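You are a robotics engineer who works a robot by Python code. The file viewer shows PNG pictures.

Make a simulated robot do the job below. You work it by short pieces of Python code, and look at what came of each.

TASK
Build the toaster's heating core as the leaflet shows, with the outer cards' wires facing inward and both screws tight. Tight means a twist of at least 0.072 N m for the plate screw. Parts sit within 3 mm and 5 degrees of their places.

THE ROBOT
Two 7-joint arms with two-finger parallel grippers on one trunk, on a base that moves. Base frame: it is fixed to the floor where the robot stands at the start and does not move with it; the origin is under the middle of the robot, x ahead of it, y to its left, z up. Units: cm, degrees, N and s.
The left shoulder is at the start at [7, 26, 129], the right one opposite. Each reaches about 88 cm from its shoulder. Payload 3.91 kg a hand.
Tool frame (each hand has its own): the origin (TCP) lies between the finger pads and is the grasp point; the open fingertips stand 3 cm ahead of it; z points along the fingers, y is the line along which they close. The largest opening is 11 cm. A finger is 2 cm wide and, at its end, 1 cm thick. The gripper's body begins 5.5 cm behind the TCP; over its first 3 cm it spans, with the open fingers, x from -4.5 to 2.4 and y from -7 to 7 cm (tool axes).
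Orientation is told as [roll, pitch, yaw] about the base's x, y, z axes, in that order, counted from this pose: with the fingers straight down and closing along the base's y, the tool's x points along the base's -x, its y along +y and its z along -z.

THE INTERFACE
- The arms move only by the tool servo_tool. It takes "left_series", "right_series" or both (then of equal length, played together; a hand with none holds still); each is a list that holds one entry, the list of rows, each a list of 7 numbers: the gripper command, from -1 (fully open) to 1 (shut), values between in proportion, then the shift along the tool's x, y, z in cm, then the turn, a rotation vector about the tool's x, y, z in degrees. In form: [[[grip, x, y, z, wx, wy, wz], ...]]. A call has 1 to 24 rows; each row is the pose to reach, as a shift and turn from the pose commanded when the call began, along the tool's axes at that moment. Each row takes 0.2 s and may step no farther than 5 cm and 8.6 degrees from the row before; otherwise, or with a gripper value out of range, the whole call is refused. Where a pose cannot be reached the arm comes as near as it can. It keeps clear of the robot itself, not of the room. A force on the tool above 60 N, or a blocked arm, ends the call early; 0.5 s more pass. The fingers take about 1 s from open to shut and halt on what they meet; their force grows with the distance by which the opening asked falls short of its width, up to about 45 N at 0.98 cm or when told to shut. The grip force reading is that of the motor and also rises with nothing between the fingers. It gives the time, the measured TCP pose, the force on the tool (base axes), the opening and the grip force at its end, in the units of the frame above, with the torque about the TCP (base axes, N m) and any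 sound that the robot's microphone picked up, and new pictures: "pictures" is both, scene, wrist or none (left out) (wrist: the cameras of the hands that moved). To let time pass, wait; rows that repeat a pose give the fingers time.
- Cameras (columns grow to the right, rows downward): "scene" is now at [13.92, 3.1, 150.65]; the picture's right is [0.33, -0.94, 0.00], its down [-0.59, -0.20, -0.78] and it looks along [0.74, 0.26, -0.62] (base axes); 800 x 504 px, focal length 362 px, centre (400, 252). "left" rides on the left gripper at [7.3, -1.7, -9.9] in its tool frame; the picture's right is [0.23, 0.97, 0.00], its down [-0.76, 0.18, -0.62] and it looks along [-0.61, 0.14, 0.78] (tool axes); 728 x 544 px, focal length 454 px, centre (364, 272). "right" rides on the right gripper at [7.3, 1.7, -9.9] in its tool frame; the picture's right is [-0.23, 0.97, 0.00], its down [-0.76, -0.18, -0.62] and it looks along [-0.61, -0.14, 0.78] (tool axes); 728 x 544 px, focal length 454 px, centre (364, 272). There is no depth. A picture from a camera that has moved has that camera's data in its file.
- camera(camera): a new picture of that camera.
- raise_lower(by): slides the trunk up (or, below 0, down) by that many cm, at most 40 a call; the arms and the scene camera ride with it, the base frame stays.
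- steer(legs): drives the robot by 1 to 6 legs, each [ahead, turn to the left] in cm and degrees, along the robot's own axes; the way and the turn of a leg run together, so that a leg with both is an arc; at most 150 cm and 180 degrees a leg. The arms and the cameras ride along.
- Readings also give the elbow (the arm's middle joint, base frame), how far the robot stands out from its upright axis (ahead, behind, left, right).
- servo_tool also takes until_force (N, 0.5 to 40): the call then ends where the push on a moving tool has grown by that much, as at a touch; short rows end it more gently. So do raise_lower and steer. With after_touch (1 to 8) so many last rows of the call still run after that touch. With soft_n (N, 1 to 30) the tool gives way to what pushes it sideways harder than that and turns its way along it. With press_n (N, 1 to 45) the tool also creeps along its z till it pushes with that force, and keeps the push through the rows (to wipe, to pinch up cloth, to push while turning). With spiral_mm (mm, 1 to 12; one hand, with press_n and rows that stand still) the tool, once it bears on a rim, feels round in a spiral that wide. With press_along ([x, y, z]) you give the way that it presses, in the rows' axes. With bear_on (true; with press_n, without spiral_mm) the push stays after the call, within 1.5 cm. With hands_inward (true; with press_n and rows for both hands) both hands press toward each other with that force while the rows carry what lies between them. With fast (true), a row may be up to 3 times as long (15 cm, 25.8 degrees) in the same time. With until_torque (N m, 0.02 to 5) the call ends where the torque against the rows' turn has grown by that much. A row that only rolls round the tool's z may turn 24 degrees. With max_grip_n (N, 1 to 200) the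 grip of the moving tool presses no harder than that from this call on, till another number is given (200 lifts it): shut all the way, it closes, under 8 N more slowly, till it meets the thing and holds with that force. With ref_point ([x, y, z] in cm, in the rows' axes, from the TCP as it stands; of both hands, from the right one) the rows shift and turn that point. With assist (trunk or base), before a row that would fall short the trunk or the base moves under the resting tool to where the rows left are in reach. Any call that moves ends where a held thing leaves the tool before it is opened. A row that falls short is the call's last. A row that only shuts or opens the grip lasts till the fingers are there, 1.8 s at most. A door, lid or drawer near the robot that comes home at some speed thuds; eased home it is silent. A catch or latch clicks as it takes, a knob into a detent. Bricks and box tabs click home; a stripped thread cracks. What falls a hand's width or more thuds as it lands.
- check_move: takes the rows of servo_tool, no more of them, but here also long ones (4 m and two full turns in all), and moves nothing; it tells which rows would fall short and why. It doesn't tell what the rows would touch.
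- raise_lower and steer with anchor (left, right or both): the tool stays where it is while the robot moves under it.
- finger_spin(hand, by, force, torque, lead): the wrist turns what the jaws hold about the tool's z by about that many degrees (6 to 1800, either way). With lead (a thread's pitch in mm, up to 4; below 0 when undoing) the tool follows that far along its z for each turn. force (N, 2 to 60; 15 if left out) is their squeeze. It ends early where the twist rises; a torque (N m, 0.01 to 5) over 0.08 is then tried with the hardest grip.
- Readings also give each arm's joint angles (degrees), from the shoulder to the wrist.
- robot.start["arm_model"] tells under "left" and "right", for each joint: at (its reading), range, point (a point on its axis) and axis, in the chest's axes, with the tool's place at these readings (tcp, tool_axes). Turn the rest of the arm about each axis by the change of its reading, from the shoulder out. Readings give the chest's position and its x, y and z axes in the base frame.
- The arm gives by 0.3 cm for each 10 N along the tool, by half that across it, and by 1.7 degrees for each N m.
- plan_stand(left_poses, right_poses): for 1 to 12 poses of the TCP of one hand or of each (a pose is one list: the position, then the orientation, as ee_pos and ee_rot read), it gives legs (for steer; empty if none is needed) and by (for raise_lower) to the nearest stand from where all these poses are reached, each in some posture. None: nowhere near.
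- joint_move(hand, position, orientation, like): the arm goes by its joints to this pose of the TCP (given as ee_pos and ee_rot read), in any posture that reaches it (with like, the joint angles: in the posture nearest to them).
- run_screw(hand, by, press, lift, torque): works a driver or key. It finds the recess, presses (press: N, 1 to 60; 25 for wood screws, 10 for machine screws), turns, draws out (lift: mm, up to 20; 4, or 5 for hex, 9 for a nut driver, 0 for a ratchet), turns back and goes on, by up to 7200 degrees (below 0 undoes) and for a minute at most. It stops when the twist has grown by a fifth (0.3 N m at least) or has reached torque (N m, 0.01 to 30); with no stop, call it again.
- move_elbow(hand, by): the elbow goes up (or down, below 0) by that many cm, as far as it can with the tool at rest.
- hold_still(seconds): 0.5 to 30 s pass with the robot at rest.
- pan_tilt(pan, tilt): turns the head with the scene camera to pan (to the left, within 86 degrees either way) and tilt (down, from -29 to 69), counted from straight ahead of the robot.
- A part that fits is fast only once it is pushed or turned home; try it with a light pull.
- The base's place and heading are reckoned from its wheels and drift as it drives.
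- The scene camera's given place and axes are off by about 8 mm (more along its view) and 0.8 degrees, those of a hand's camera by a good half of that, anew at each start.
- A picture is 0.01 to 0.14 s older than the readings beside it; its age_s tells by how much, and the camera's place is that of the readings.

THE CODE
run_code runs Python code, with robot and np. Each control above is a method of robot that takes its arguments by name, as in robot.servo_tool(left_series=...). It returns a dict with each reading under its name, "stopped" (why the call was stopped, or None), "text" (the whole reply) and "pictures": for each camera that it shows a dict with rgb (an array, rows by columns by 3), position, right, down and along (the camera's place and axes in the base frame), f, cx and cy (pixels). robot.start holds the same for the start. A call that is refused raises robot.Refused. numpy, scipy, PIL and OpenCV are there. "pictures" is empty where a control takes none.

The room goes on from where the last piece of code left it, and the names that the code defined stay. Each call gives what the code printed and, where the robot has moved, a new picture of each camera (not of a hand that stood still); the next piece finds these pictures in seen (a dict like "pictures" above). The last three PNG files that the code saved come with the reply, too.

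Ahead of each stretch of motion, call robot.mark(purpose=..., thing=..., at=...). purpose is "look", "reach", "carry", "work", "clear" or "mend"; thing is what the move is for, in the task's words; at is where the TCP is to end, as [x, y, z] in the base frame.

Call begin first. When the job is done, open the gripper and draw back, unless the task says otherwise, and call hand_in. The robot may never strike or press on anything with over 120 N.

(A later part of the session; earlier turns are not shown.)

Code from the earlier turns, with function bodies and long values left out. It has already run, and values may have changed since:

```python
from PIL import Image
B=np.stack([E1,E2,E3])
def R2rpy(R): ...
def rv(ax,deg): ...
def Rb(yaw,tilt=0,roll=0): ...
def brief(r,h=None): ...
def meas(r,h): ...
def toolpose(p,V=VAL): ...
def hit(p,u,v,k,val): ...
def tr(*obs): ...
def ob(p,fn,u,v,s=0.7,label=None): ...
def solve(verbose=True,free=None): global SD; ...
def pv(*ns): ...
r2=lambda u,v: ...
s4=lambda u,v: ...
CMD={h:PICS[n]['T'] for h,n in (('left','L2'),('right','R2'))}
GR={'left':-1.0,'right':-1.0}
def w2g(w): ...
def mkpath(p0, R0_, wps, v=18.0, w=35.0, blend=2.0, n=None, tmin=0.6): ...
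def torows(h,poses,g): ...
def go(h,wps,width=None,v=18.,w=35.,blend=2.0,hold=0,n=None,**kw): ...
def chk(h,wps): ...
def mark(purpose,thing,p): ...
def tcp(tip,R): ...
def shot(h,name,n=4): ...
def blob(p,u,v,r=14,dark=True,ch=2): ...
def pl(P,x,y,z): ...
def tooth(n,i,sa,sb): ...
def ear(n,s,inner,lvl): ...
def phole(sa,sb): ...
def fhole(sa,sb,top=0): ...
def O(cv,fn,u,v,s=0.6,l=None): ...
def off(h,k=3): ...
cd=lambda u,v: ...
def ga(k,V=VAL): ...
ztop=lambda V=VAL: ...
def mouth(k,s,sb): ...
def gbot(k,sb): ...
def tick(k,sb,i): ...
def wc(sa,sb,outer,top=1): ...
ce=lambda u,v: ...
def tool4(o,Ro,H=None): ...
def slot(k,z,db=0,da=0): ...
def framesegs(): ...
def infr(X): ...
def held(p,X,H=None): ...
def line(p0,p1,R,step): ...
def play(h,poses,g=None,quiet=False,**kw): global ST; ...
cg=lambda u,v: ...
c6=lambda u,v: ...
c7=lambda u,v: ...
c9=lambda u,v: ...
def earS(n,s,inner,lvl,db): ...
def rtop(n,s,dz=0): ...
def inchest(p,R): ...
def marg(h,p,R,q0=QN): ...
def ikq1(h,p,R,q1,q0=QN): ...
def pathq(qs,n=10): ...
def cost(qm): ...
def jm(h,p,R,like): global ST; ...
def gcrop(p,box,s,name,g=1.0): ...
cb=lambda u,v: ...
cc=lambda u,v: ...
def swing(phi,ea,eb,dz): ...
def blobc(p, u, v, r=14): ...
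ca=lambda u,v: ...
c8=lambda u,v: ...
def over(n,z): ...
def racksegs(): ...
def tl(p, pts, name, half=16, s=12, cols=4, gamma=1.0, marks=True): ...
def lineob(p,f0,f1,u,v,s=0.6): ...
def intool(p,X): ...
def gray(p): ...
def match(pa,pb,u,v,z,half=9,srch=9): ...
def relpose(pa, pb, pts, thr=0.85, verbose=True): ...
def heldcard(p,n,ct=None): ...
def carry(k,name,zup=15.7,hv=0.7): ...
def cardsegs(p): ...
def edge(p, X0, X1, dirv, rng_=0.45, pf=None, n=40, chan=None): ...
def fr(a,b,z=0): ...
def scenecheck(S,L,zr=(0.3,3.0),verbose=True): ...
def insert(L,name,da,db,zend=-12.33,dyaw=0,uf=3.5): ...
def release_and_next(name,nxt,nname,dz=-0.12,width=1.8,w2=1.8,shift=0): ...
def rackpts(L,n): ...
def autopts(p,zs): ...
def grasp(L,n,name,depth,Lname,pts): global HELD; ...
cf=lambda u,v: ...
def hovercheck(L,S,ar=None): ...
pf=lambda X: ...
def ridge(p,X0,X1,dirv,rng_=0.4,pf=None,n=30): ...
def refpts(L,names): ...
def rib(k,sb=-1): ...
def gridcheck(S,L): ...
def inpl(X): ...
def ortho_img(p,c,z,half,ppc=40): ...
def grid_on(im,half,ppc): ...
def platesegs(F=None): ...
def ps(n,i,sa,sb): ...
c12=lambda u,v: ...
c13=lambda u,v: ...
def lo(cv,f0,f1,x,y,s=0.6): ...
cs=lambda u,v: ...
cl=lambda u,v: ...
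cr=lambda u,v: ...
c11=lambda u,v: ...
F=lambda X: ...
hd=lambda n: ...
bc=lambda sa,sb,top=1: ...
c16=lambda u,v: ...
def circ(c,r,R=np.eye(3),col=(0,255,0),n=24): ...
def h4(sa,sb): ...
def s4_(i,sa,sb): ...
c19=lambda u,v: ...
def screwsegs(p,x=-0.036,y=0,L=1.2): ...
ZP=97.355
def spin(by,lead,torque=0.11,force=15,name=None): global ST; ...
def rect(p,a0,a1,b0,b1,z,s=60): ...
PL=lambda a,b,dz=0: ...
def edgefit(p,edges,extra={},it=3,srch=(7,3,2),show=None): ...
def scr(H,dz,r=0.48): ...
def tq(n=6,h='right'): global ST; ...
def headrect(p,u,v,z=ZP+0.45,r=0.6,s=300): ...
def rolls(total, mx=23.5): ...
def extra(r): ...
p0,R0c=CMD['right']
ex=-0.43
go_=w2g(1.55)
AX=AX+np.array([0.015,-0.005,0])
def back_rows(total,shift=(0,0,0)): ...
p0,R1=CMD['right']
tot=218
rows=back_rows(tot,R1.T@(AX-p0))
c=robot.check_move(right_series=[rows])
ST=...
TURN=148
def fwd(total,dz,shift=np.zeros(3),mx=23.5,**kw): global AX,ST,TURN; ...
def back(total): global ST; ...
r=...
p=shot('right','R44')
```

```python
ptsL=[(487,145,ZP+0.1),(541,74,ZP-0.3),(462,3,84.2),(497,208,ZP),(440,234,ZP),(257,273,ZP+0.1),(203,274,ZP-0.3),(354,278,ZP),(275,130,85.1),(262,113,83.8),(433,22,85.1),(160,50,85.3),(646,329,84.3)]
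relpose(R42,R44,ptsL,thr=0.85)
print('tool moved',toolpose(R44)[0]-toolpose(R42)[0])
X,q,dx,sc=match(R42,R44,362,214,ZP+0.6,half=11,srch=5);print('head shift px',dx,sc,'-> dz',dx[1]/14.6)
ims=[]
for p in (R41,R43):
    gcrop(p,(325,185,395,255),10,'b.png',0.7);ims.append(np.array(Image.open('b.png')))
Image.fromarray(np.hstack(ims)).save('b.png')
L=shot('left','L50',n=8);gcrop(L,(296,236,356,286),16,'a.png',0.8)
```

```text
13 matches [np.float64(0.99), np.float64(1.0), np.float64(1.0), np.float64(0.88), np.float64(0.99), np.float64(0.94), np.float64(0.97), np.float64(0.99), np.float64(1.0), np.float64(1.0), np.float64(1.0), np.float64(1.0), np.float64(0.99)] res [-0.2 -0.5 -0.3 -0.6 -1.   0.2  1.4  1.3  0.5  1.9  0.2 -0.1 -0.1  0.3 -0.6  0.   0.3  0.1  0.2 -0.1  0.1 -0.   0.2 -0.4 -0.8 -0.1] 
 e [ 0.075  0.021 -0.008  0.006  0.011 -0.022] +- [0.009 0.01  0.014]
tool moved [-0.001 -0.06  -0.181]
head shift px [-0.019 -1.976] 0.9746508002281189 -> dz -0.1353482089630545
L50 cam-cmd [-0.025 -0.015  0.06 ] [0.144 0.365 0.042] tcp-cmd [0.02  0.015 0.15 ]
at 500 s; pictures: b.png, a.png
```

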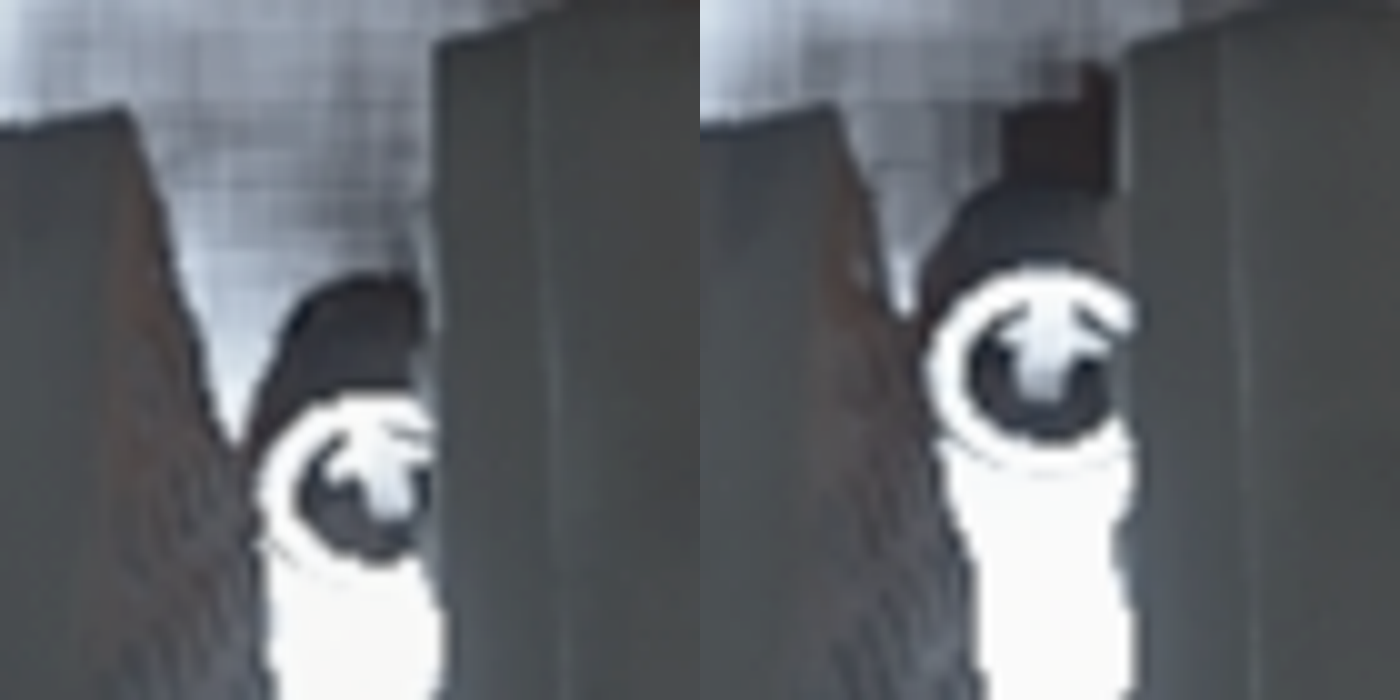

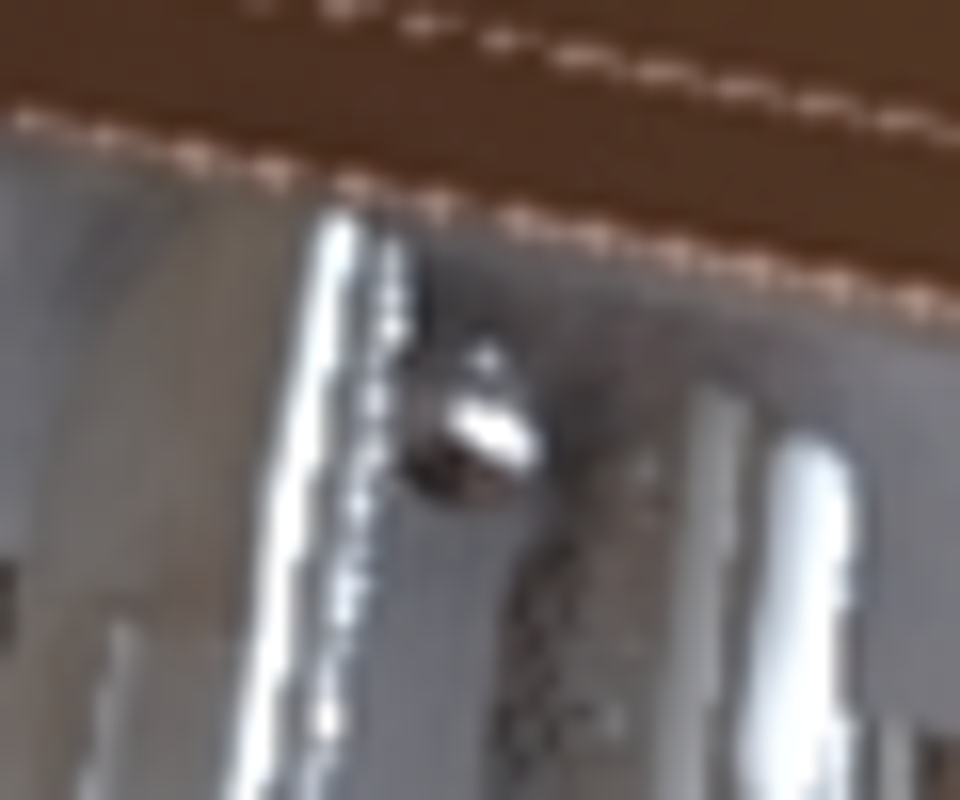

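```python
mark('work','second screw',AX+[0.3,-0.1,-0.2])
for i in range(3):
    r=fwd(218,0.042,np.array([0.015,0.02,0]) if i==0 else np.zeros(3))
    if r['stopped'] or np.linalg.norm(r['right_contact_force'])>6: break
    if i==2: shot('right','R45')
    r=back(218)
    if r['stopped'] or r['right_contact_force'][2]>2: break
p=shot('right','R46');gcrop(p,(300,160,420,280),8,'b.png',0.8)
relpose(R42,R46,ptsL,thr=0.85)
print('tool moved',toolpose(R46)[0]-toolpose(R42)[0])
X,q,dx,sc=match(R42,R46,362,214,ZP+0.6,half=11,srch=6);print('head shift px',dx,sc,'-> dz',dx[1]/14.6)
L=shot('left','L51',n=8);gcrop(L,(296,236,356,286),16,'a.png',0.8)
```

```text
turn 1020 F [-1.1 -0.4  0. ] Tz 0.05 w 0.8 pos [ 64.22  12.65 100.78] None []
  back F [-0.1 -0.1 -1. ] 1.52 None []
turn 1238 F [ 1.4 -0.1 -0.5] Tz 0.01 w 0.76 pos [ 64.39  12.8  100.71] None []
  back F [-0.4  0.3  0.2] 1.58 None []
turn 1456 F [-1.8  1.8 -0.3] Tz -0.03 w 0.79 pos [ 64.37  12.58 100.49] None []
R45 cam-cmd [ 0.192 -0.128 -0.166] [-0.022  0.314 -0.387] tcp-cmd [ 0.276 -0.125 -0.276]
  back F [-0.4  0.   0. ] 1.58 None []
R46 cam-cmd [ 0.359 -0.199 -0.215] [-0.268 -0.119 -0.096] tcp-cmd [ 0.244 -0.126  0.014]
13 matches [np.float64(0.98), np.float64(1.0), np.float64(0.95), np.float64(0.95), np.float64(0.97), np.float64(0.93), np.float64(0.89), np.float64(0.98), np.float64(1.0), np.float64(1.0), np.float64(1.0), np.float64(1.0), np.float64(0.99)] res [ 0.3 -0.2  0.2 -0.1 -0.7  0.1 -0.3  0.  -2.3  1.2  0.4 -0.  -0.1  0.7 -1.2  0.5  0.3 -0.1  0.4 -0.3  0.3 -0.1  0.6 -0.5 -0.7 -0.1] 
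 e [-0.028 -0.025  0.026  0.035 -0.07  -0.114] +- [0.009 0.009 0.015]
tool moved [ 0.033 -0.162 -0.247]
head shift px [-0.326 -4.828] 0.9348844885826111 -> dz -0.33067565421535544
L51 cam-cmd [-0.039 -0.03   0.069] [0.152 0.355 0.043] tcp-cmd [0.008 0.008 0.16 ]
at 521 s; pictures: scene, b.png, a.png
```

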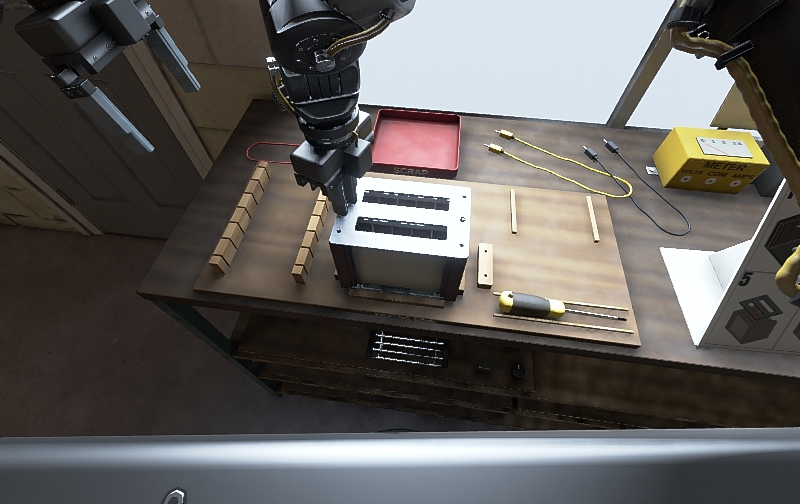

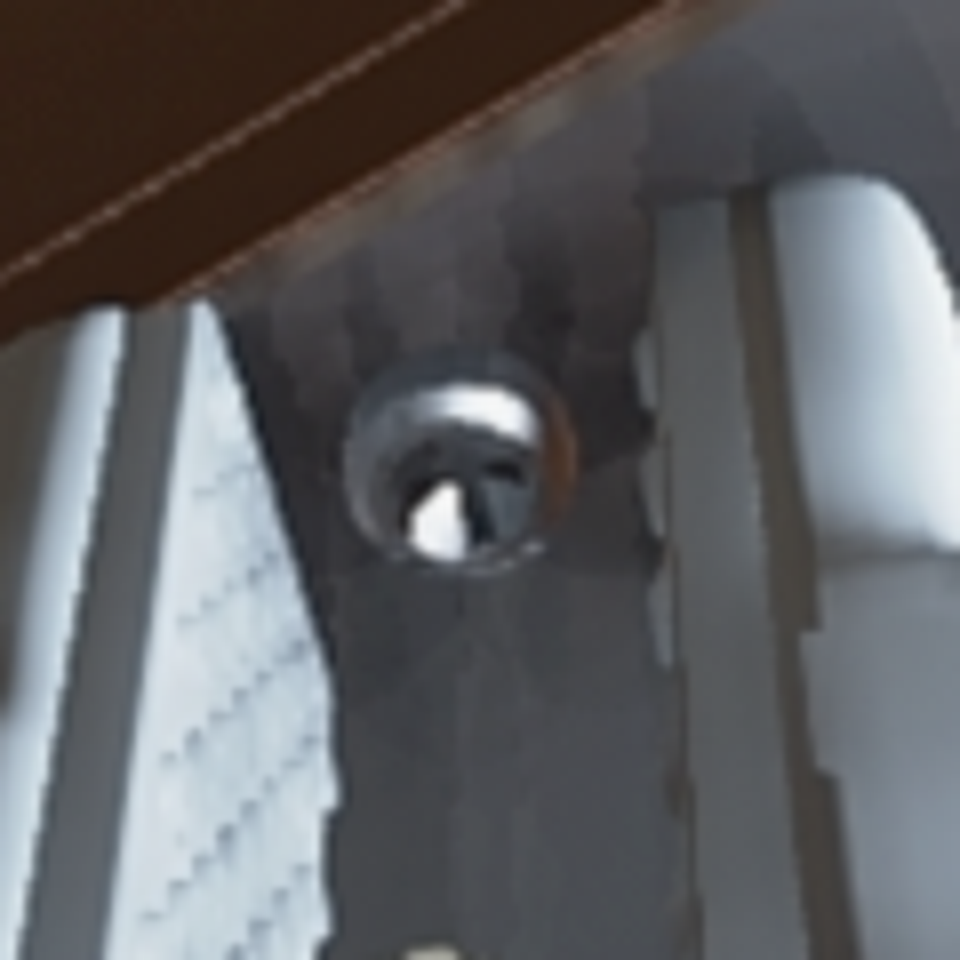

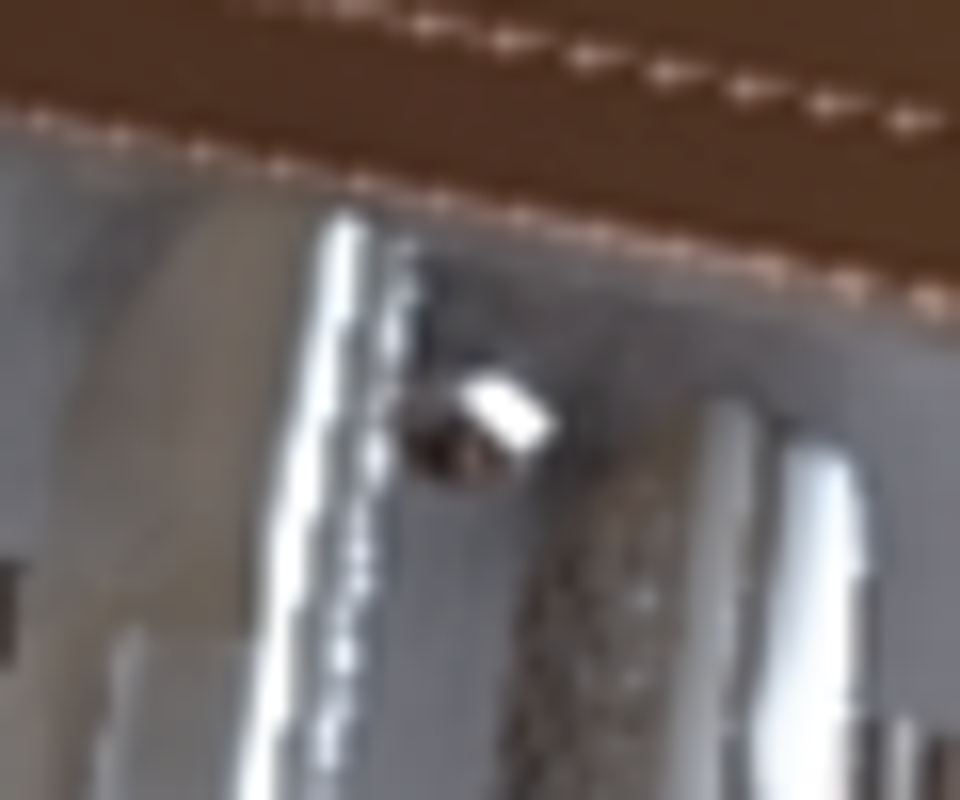

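```python
p0,R1=CMD['right']
p1=p0+np.array([0.0,0.05,-0.14])
mark('work','second screw',p1+[0.3,-0.12,-0.05])
r=play('right',[(p1,R1)]*5,g=go_,max_grip_n=200)
print(B@np.array(r['right_mean force']))
p=shot('right','R47');gcrop(p,(300,160,420,280),8,'b.png',0.8)
relpose(R42,R47,ptsL,thr=0.85)
print('tool moved',toolpose(R47)[0]-toolpose(R42)[0])
```

```text
right board pos [ 64.303  12.632 100.64 ] rpy [   0.2   -0.2 -110.3] F [ 0.494 -0.778  2.4  ] T [-0.023  0.028  0.01 ] w 1.58 gf 0.1 q [121.7, -15.3, -122.0, 88.1, -50.0, 31.7, -45.7]
 t 521.6 stopped None chest [17.86, 3.92, 119.99] [0.0, 0.0001, 1.0] []
  meas-goal [ 0.208 -0.123  0.014] [-0.257 -0.119 -0.3  ]
   ["right joints allow a turn about the tool's z of: [230.0, -70.0]"]
[-0.007 -0.74   1.35 ]
R47 cam-cmd [ 0.075 -0.194 -0.097] [-0.26   0.009 -0.228] tcp-cmd [ 0.208 -0.123  0.014]
13 matches [np.float64(0.99), np.float64(1.0), np.float64(1.0), np.float64(0.87), np.float64(0.98), np.float64(0.96), np.float64(0.93), np.float64(0.99), np.float64(1.0), np.float64(1.0), np.float64(1.0), np.float64(1.0), np.float64(0.95)] res [-0.7 -0.4 -0.8 -0.4 -1.  -0.2  2.7  0.7  1.4  3.6  0.   0.1  0.2  0.3 -1.   0.2  0.5 -0.1  0.4 -0.2  0.2 -0.2  0.4 -0.3 -1.   0.1] 
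 e [ 0.061  0.035  0.023  0.021 -0.061  0.003] +- [0.015 0.01  0.019]
tool moved [-0.037 -0.048 -0.332]
at 522 s; pictures: scene, b.png
```

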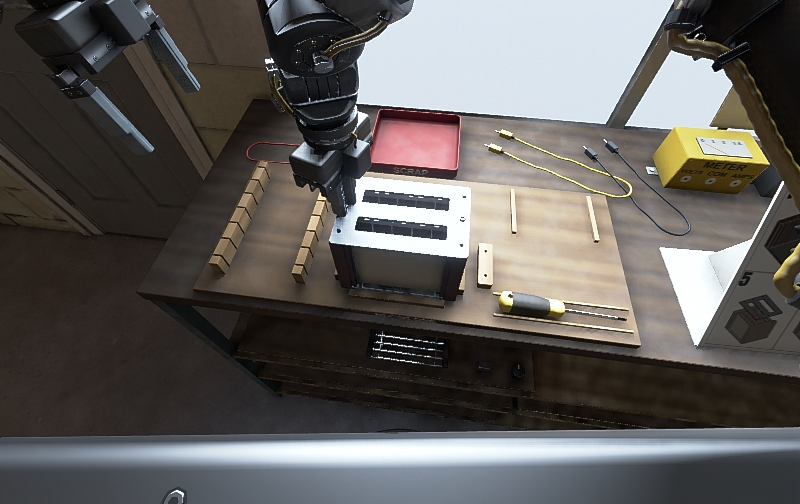

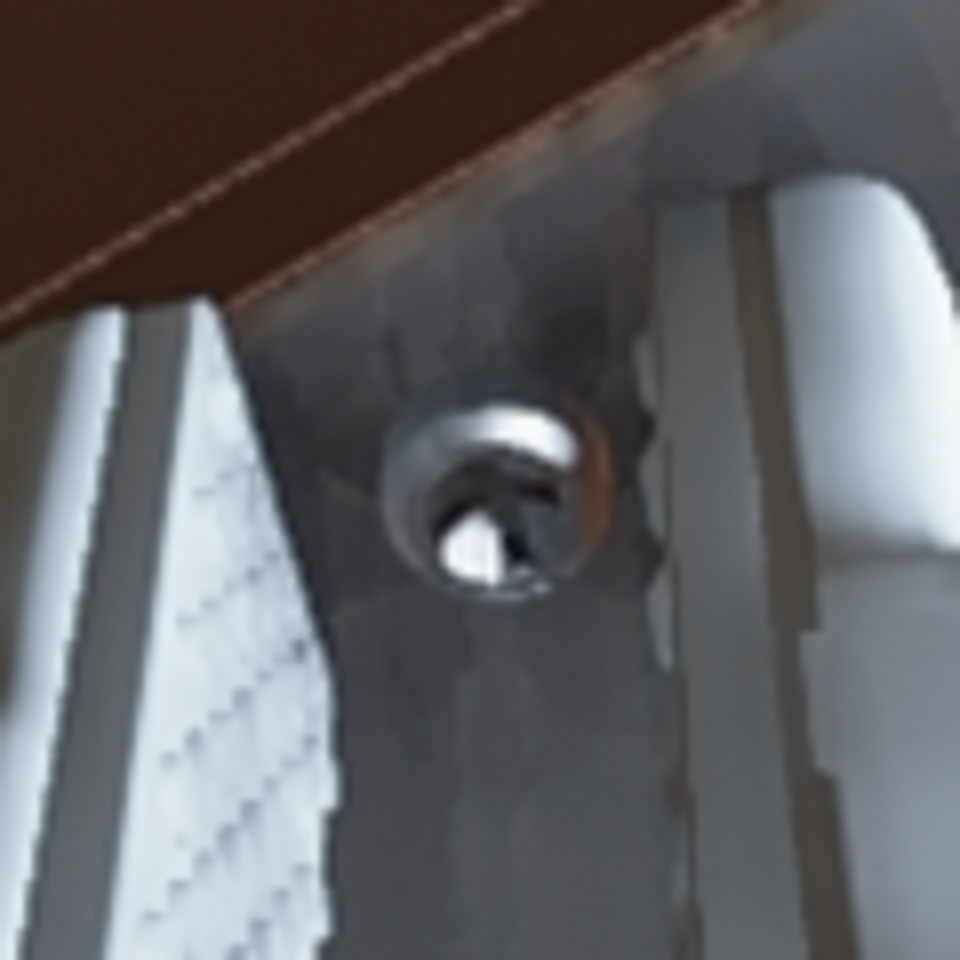

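```python
p0,R1=CMD['right']
p1=p0+np.array([0.055,-0.02,0.085])
mark('work','second screw',p1+[0.25,-0.12,-0.05])
r=play('right',[(p1,R1),(p1,R1)],g=[go_,1.0])
p=shot('right','R48')
rows=[[1.0,0,0,0,0,0,float(a)] for a in rolls(172,7.9)];print(len(rows))
r=robot.servo_tool(right_series=[rows],until_torque=0.15);ST=r;brief(r,'right');print(extra(r))
m=meas(r,'right');yaw=R2rpy(m[1])[2];CMD['right']=(p1,Rb(yaw+0.3,0))
p=shot('right','R49')
ims=[]
for p in (R48,R49):
    gcrop(p,(330,190,390,250),12,'b.png',0.8);ims.append(np.array(Image.open('b.png')))
Image.fromarray(np.hstack(ims)).save('b.png')
```

```text
right board pos [ 64.401  12.644 100.57 ] rpy [   0.1   -0.2 -110.2] F [0.343 1.464 1.3  ] T [ 0.025  0.013 -0.04 ] w 0.77 gf 45.2 q [121.7, -15.3, -122.0, 88.0, -49.9, 31.7, -45.8]
 t 522.3 stopped None chest [17.86, 3.99, 119.99] [0.0, 0.0007, 1.0] []
  meas-goal [ 0.251 -0.091 -0.141] [-0.222 -0.025 -0.2  ]
   ["right joints allow a turn about the tool's z of: [230.0, -70.0]"]
R48 cam-cmd [ 0.266  0.048 -0.202] [-0.15  -0.102 -0.247] tcp-cmd [ 0.251 -0.091 -0.141]
23
right board pos [ 64.448  12.629 100.52 ] rpy [ 0.3  0.2 77.6] F [-2.014 -0.43  -0.3  ] T [0.   0.   0.05] w 0.77 gf 45.2 q [112.3, -11.9, -107.6, 84.0, -70.0, 24.2, 117.2]
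 t 530.1 stopped None chest [17.87, 3.94, 119.78] [0.0002, 0.0003, 1.0] []
["right joints allow a turn about the tool's z of: [60.0, -160.0]"]
R49 cam-cmd [ 0.16  -0.244 -0.138] [-0.208  0.221 -0.262] tcp-cmd [ 0.298 -0.106 -0.191]
at 530 s; pictures: scene, right, b.png
```

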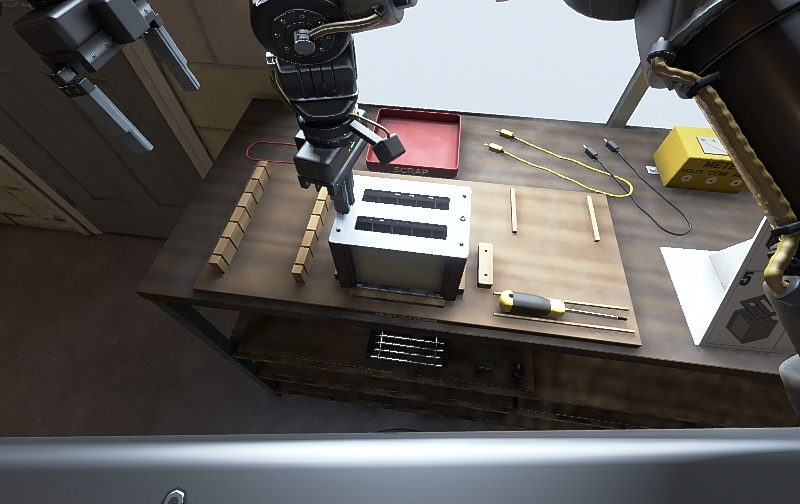

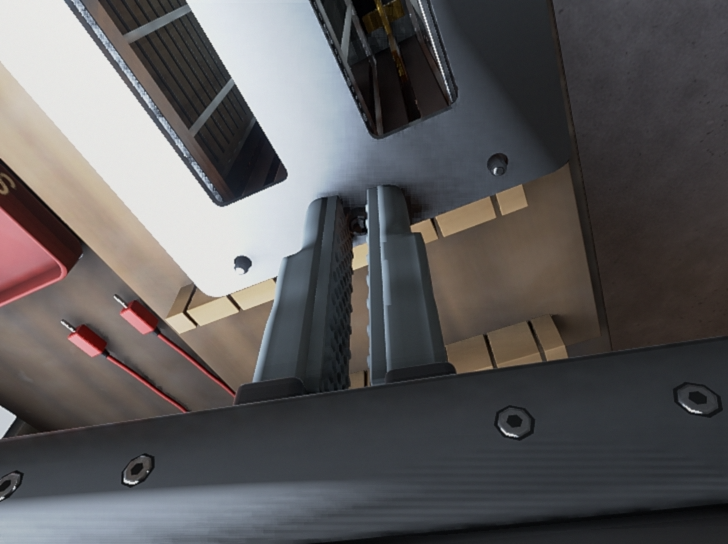

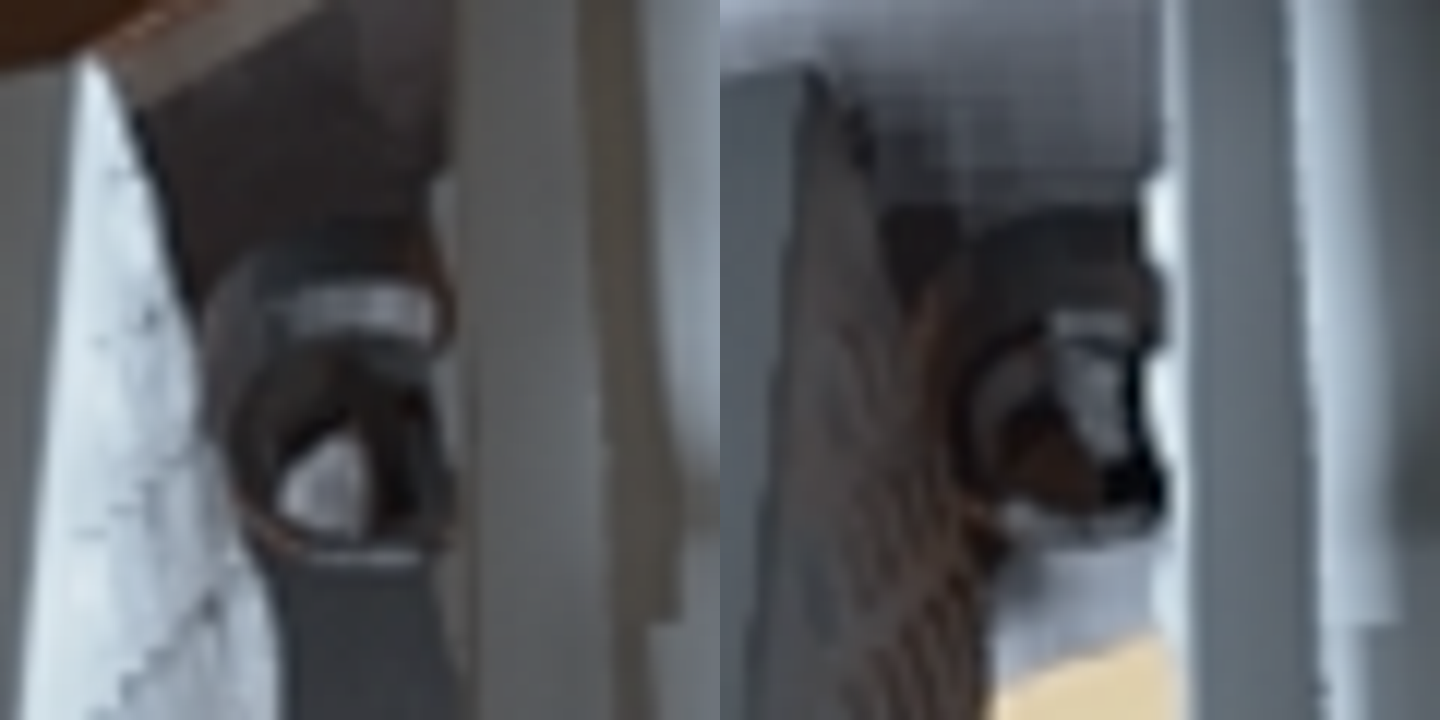

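```python
p2,R1=CMD['right']
y=R2rpy(R1)[2]
p2=p2+np.array([-0.03,0,0.0])
mark('work','second screw',p2+[0.25,-0.12,-0.1])
TT=[]
for i in range(8):
    y-=5
    r=play('right',[(p2,Rb(y,0))],quiet=True);TT.append(r['right_ft_torque'][2]);print(r['time_s'],r['right_ft_torque'],r['right_contact_force'],r['right_width'],r['stopped'],extra(r)[1:])
print(np.mean(TT))
p=shot('right','R50')
ims=[]
for p in (R49,R50):
    gcrop(p,(330,190,390,250),12,'b.png',0.8);ims.append(np.array(Image.open('b.png')))
Image.fromarray(np.hstack(ims)).save('b.png')
```

```text
530.7 [-0.08, 0.05, -0.01] [-0.8, -1.6, -0.1] 0.77 None []
531.3 [0.04, 0.08, -0.03] [-1.3, 0.9, 1.9] 0.77 None []
532.0 [0.03, -0.03, -0.02] [-0.6, 0.0, 1.0] 0.77 None []
532.5 [-0.07, 0.04, 0.01] [-2.4, 0.0, 0.6] 0.77 None []
533.1 [0.04, 0.02, 0.05] [-1.2, 2.5, -0.2] 0.77 None []
534.2 [0.01, 0.0, 0.0] [-0.9, 1.2, -4.2] 0.77 None []
534.8 [-0.06, -0.02, 0.01] [-1.2, -1.1, -3.6] 0.77 None []
535.3 [-0.02, 0.02, -0.01] [-0.7, -2.2, -4.0] 0.77 None []
0.0
R50 cam-cmd [ 0.194  0.004 -0.183] [-0.214  0.34   0.041] tcp-cmd [ 0.315 -0.081 -0.181]
at 535 s; pictures: scene, right, b.png
```

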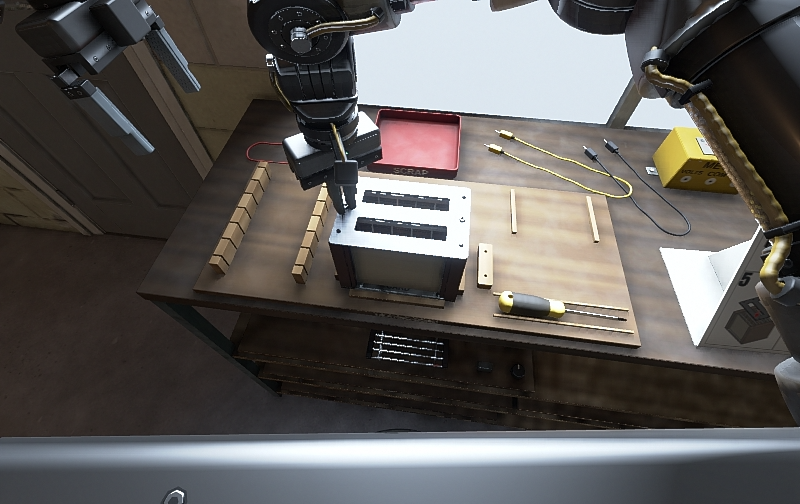

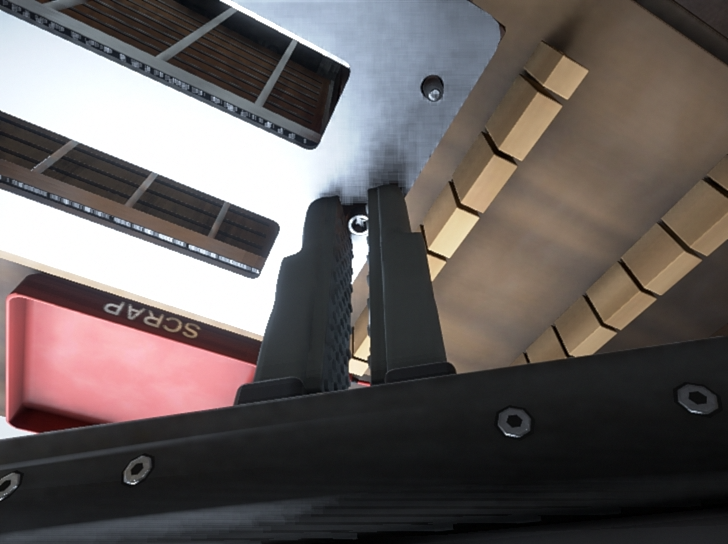

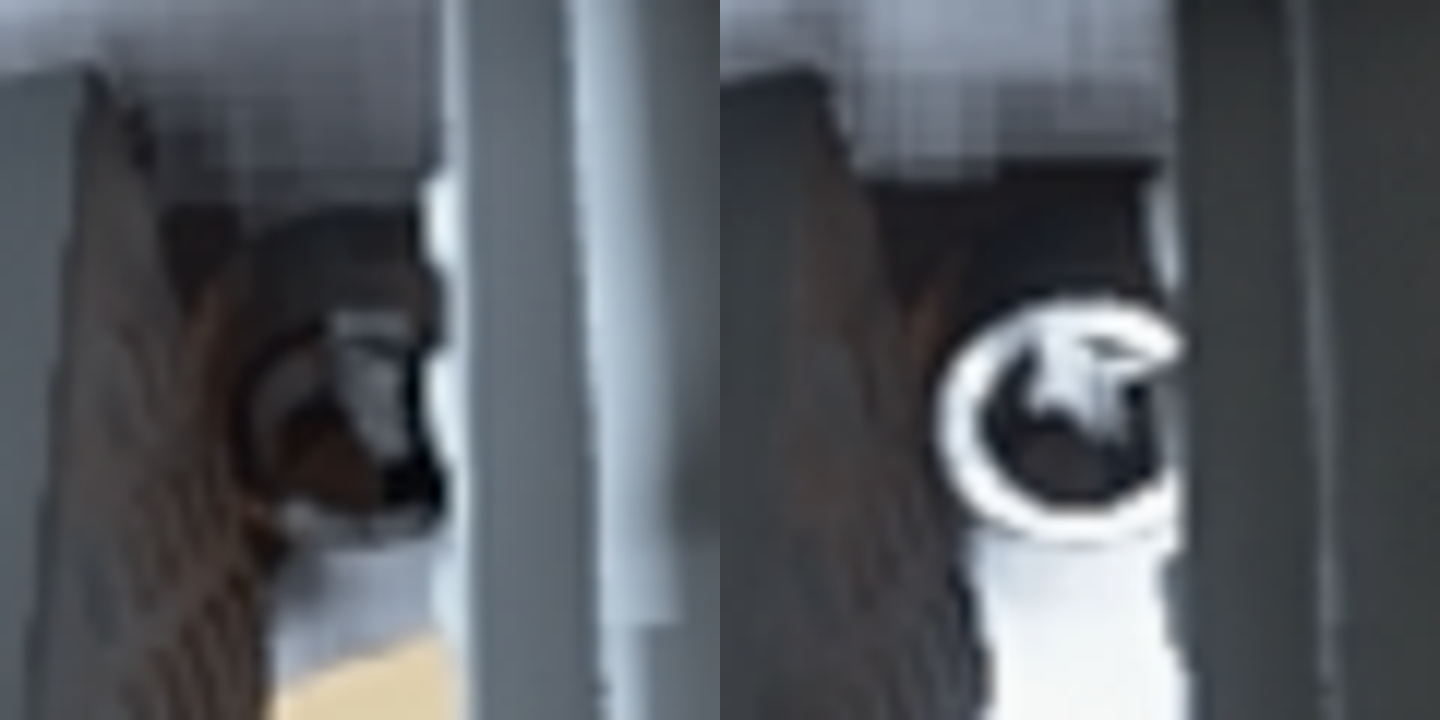

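```python
p2,R1=CMD['right'];y=R2rpy(R1)[2]
tot=250-y
mark('work','second screw',p2+[0.25,-0.12,-0.1])
rows=[[1.0,0,0,0.05,0,0,0],[go_,0,0,0.05,0,0,0],[go_,0,0,-0.02,0,0,-5.0]]+[[go_,0,0,-0.02,0,0,-5.0-float(a)] for a in rolls(tot-5)]
Rn=Rb(250,0);pn=p2+np.array([0.0,-0.03,-0.07]);s=[float(x) for x in R1.T@(pn-p2)]
rows+=[[go_]+s+[0,0,-float(tot)]]*4
r=robot.servo_tool(right_series=[rows]);ST=r;GR['right']=go_;CMD['right']=(pn,Rn);brief(r,'right');print(B@np.array(r['right_mean force']),extra(r))
p=shot('right','R51');gcrop(p,(300,160,420,280),8,'b.png',0.8)
relpose(R42,R51,ptsL,thr=0.85)
print('tool moved',toolpose(R51)[0]-toolpose(R42)[0])
X,q,dx,sc=match(R42,R51,362,214,ZP+0.6,half=11,srch=7);print('head shift px',dx,sc,'-> dz',dx[1]/14.6)
```

```text
right board pos [ 64.465  12.614 100.52 ] rpy [   0.1   -0.1 -109.9] F [ 0.066 -0.125  0.9  ] T [ 0.01  -0.003 -0.01 ] w 1.56 gf 0.1 q [121.4, -15.0, -121.5, 87.9, -50.7, 31.7, -46.5]
 t 539.7 stopped None chest [17.86, 4.04, 119.7] [0.0001, 0.0002, 1.0] []
[-0.064 -0.106  0.38 ] ["right joints allow a turn about the tool's z of: [230.0, -70.0]"]
R51 cam-cmd [ 0.312 -0.026 -0.13 ] [-0.159  0.046 -0.086] tcp-cmd [ 0.345 -0.091 -0.121]
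13 matches [np.float64(0.98), np.float64(1.0), np.float64(1.0), np.float64(0.85), np.float64(0.98), np.float64(0.91), np.float64(0.89), np.float64(0.98), np.float64(1.0), np.float64(1.0), np.float64(1.0), np.float64(1.0), np.float64(0.96)] res [-0.2 -0.8 -0.5 -1.2 -1.1  0.1  0.8  0.6 -1.2  2.7  0.7  0.3  0.3  1.1 -0.8  0.2  0.3 -0.1  0.2 -0.3  0.3 -0.3  0.3 -0.8 -0.  -0.1] 
 e [-0.091 -0.1    0.13   0.009 -0.116  0.053] +- [0.013 0.012 0.017]
tool moved [ 0.022 -0.133 -0.294]
head shift px [-0.04  -5.169] 0.9621568322181702 -> dz -0.35406238085603065
at 540 s; pictures: scene, right, b.png
```

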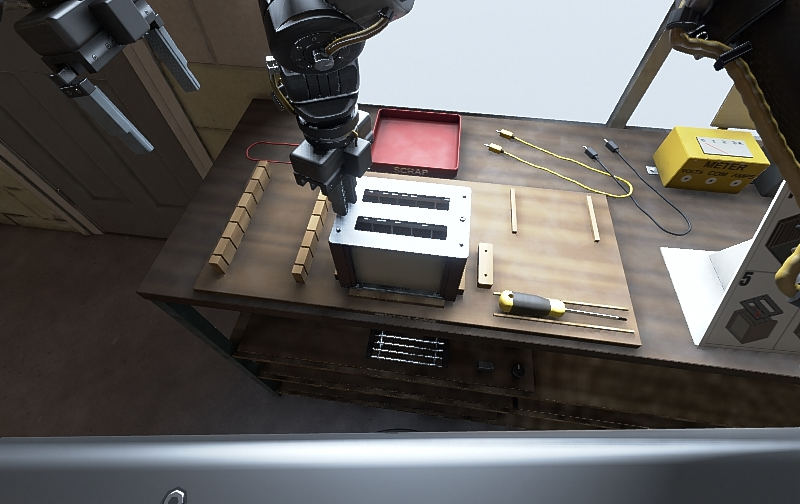

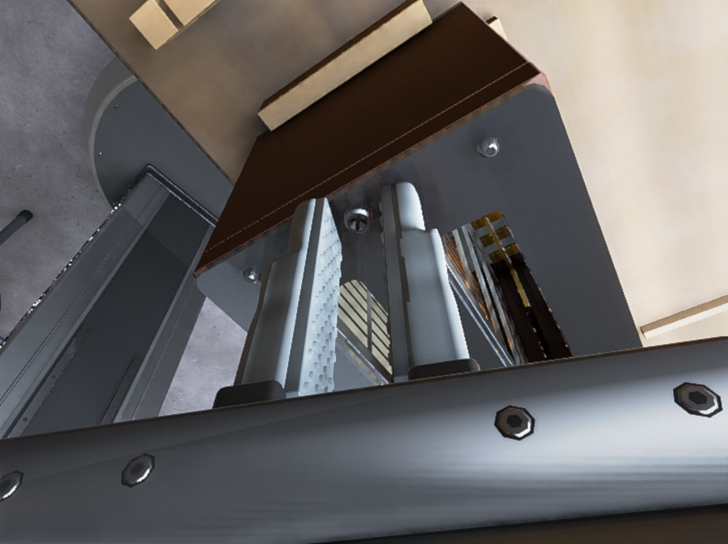

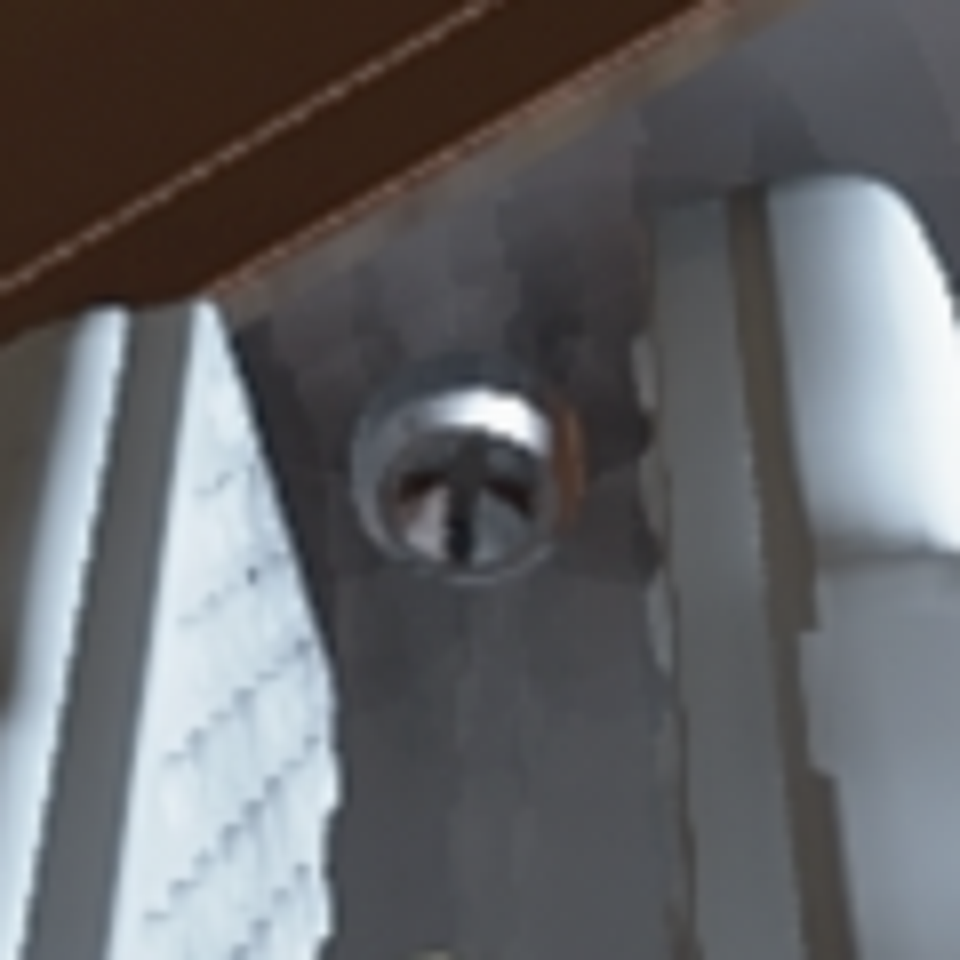

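```python
p0,R1=CMD['right']
p1=p0+np.array([0.0,0.01,0.035])
mark('work','second screw',p1+[0.25,-0.12,-0.1])
r=play('right',[(p1,R1),(p1,R1)],g=[go_,1.0])
p=shot('right','R52')
rows=[[1.0,0,0,0,0,0,float(a)] for a in rolls(150,7.0)];print(len(rows))
r=robot.servo_tool(right_series=[rows],until_torque=0.15);ST=r;brief(r,'right');print(extra(r))
m=meas(r,'right');yaw=R2rpy(m[1])[2];CMD['right']=(p1,Rb(yaw+0.2,0))
p=shot('right','R53')
ims=[]
for p in (R52,R53):
    gcrop(p,(330,190,390,250),12,'b.png',0.7);ims.append(np.array(Image.open('b.png')))
Image.fromarray(np.hstack(ims)).save('b.png')
```

```text
right board pos [ 64.448  12.661 100.53 ] rpy [   0.1   -0.1 -109.9] F [-1.331  0.093  0.3  ] T [-0.043 -0.071  0.01 ] w 0.76 gf 45.8 q [121.4, -15.1, -121.5, 87.8, -50.7, 31.8, -46.5]
 t 540.4 stopped None chest [17.84, 4.05, 119.7] [-0.0001, 0.0002, 1.0] []
  meas-goal [ 0.328 -0.054 -0.146] [-0.128 -0.06   0.1  ]
   ["right joints allow a turn about the tool's z of: [230.0, -70.0]"]
R52 cam-cmd [ 0.294  0.008 -0.162] [-0.17   0.071 -0.062] tcp-cmd [ 0.328 -0.054 -0.146]
23
right board pos [ 64.326  12.604 100.57 ] rpy [ 0.2  0.1 99.6] F [-3.884  0.978 -0.4  ] T [0.136 0.    0.02 ] w 0.79 gf 44.6 q [112.6, -12.1, -108.3, 84.1, -69.1, 24.5, 95.4]
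 t 547.8 stopped None chest [17.84, 4.07, 119.72] [-0.0002, 0.0004, 1.0] []
["right joints allow a turn about the tool's z of: [80.0, -160.0]"]
R53 cam-cmd [ 0.305 -0.043 -0.134] [-0.205  0.127 -0.076] tcp-cmd [ 0.206 -0.111 -0.106]
at 548 s; pictures: scene, right, b.png
```

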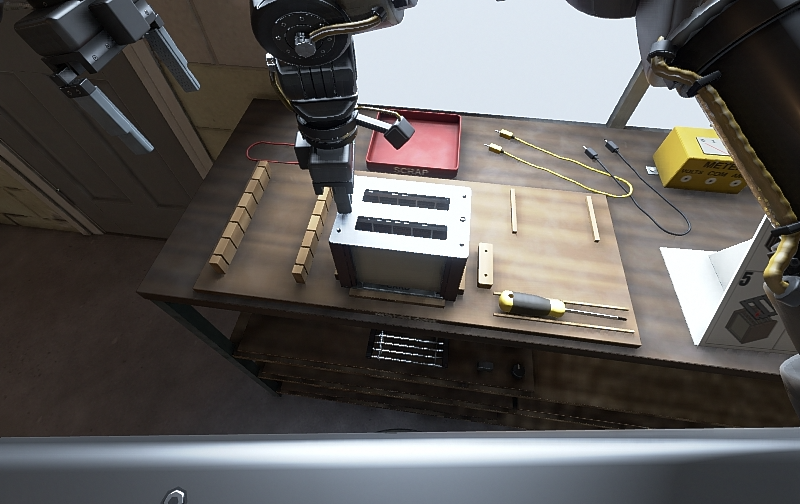

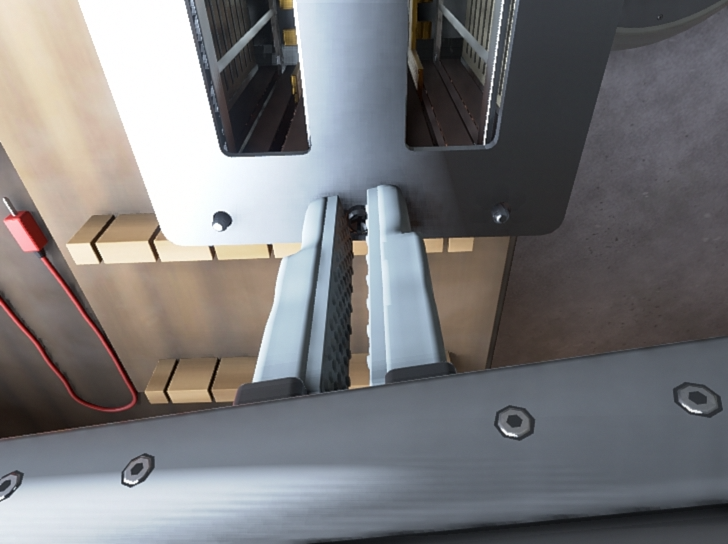

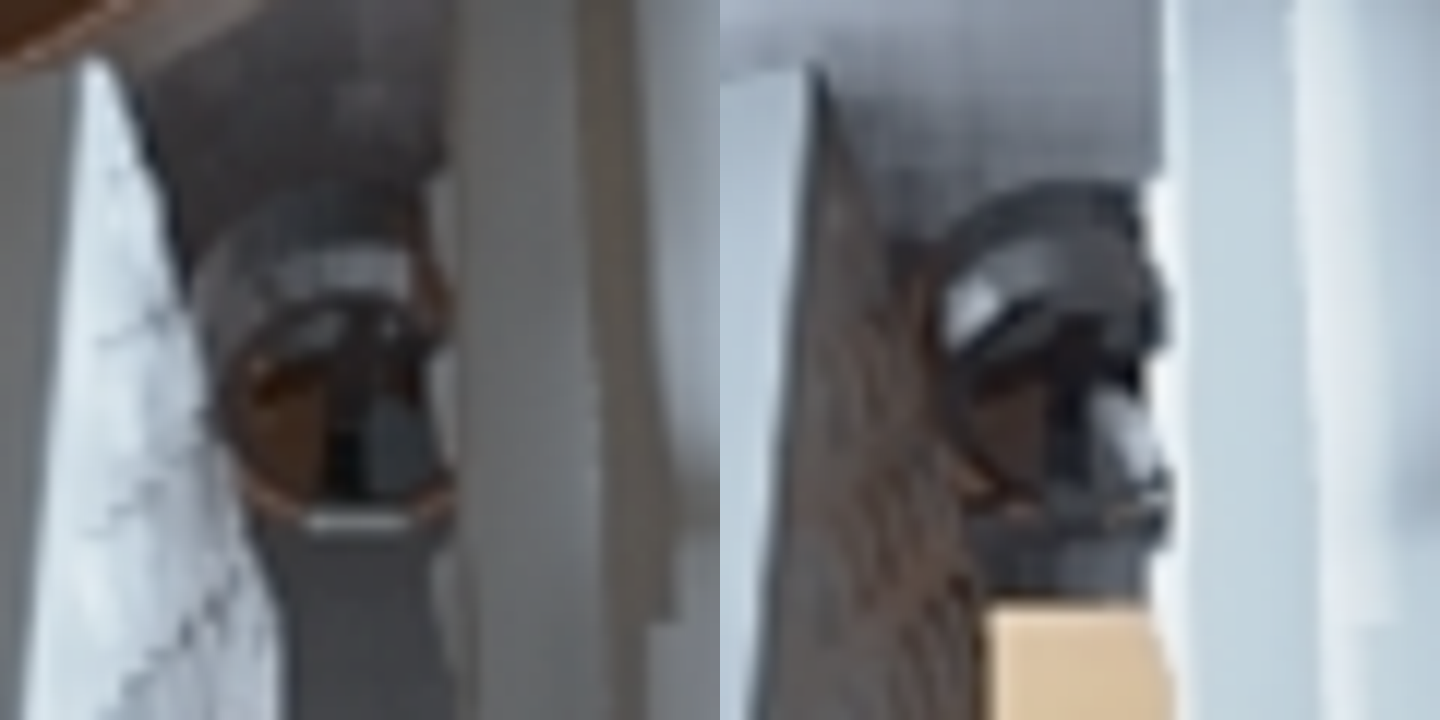

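```python
p2,R1=CMD['right']
y=R2rpy(R1)[2]
p2=p2+np.array([-0.06,0.01,0.0])
mark('work','second screw',p2+[0.25,-0.12,-0.1])
TT=[]
for i in range(4):
    r=play('right',[(p2,Rb(y-6,0)),(p2,Rb(y-12,0)),(p2,Rb(y-17,0))],quiet=True);y-=17;TT.append(r['right_ft_torque'][2]);print(r['time_s'],r['right_ft_torque'],r['right_contact_force'],r['right_width'],r['stopped'],extra(r))
print(np.mean(TT))
p=shot('right','R54')
ims=[]
for p in (R53,R54):
    gcrop(p,(330,190,390,250),12,'b.png',0.8);ims.append(np.array(Image.open('b.png')))
Image.fromarray(np.hstack(ims)).save('b.png')
```

```text
548.9 [0.0, 0.01, 0.13] [1.1, 0.6, 1.3] 0.79 None ["right joints allow a turn about the tool's z of: [60.0, -150.0]"]
549.9 [0.01, -0.12, 0.12] [1.9, 1.5, -0.1] 0.79 None ["right joints allow a turn about the tool's z of: [40.0, -160.0]"]
550.9 [0.02, -0.06, 0.12] [2.5, 0.2, 0.6] 0.79 None ["right joints allow a turn about the tool's z of: [30.0, -170.0]"]
551.9 [-0.02, -0.05, 0.09] [-0.4, -0.6, -0.1] 0.79 None ["right joints allow a turn about the tool's z of: [10.0, -180.0]"]
0.11499999999999999
R54 cam-cmd [ 0.26  -0.097 -0.057] [-0.272 -0.164  0.143] tcp-cmd [ 0.185 -0.076 -0.046]
at 552 s; pictures: scene, right, b.png
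```

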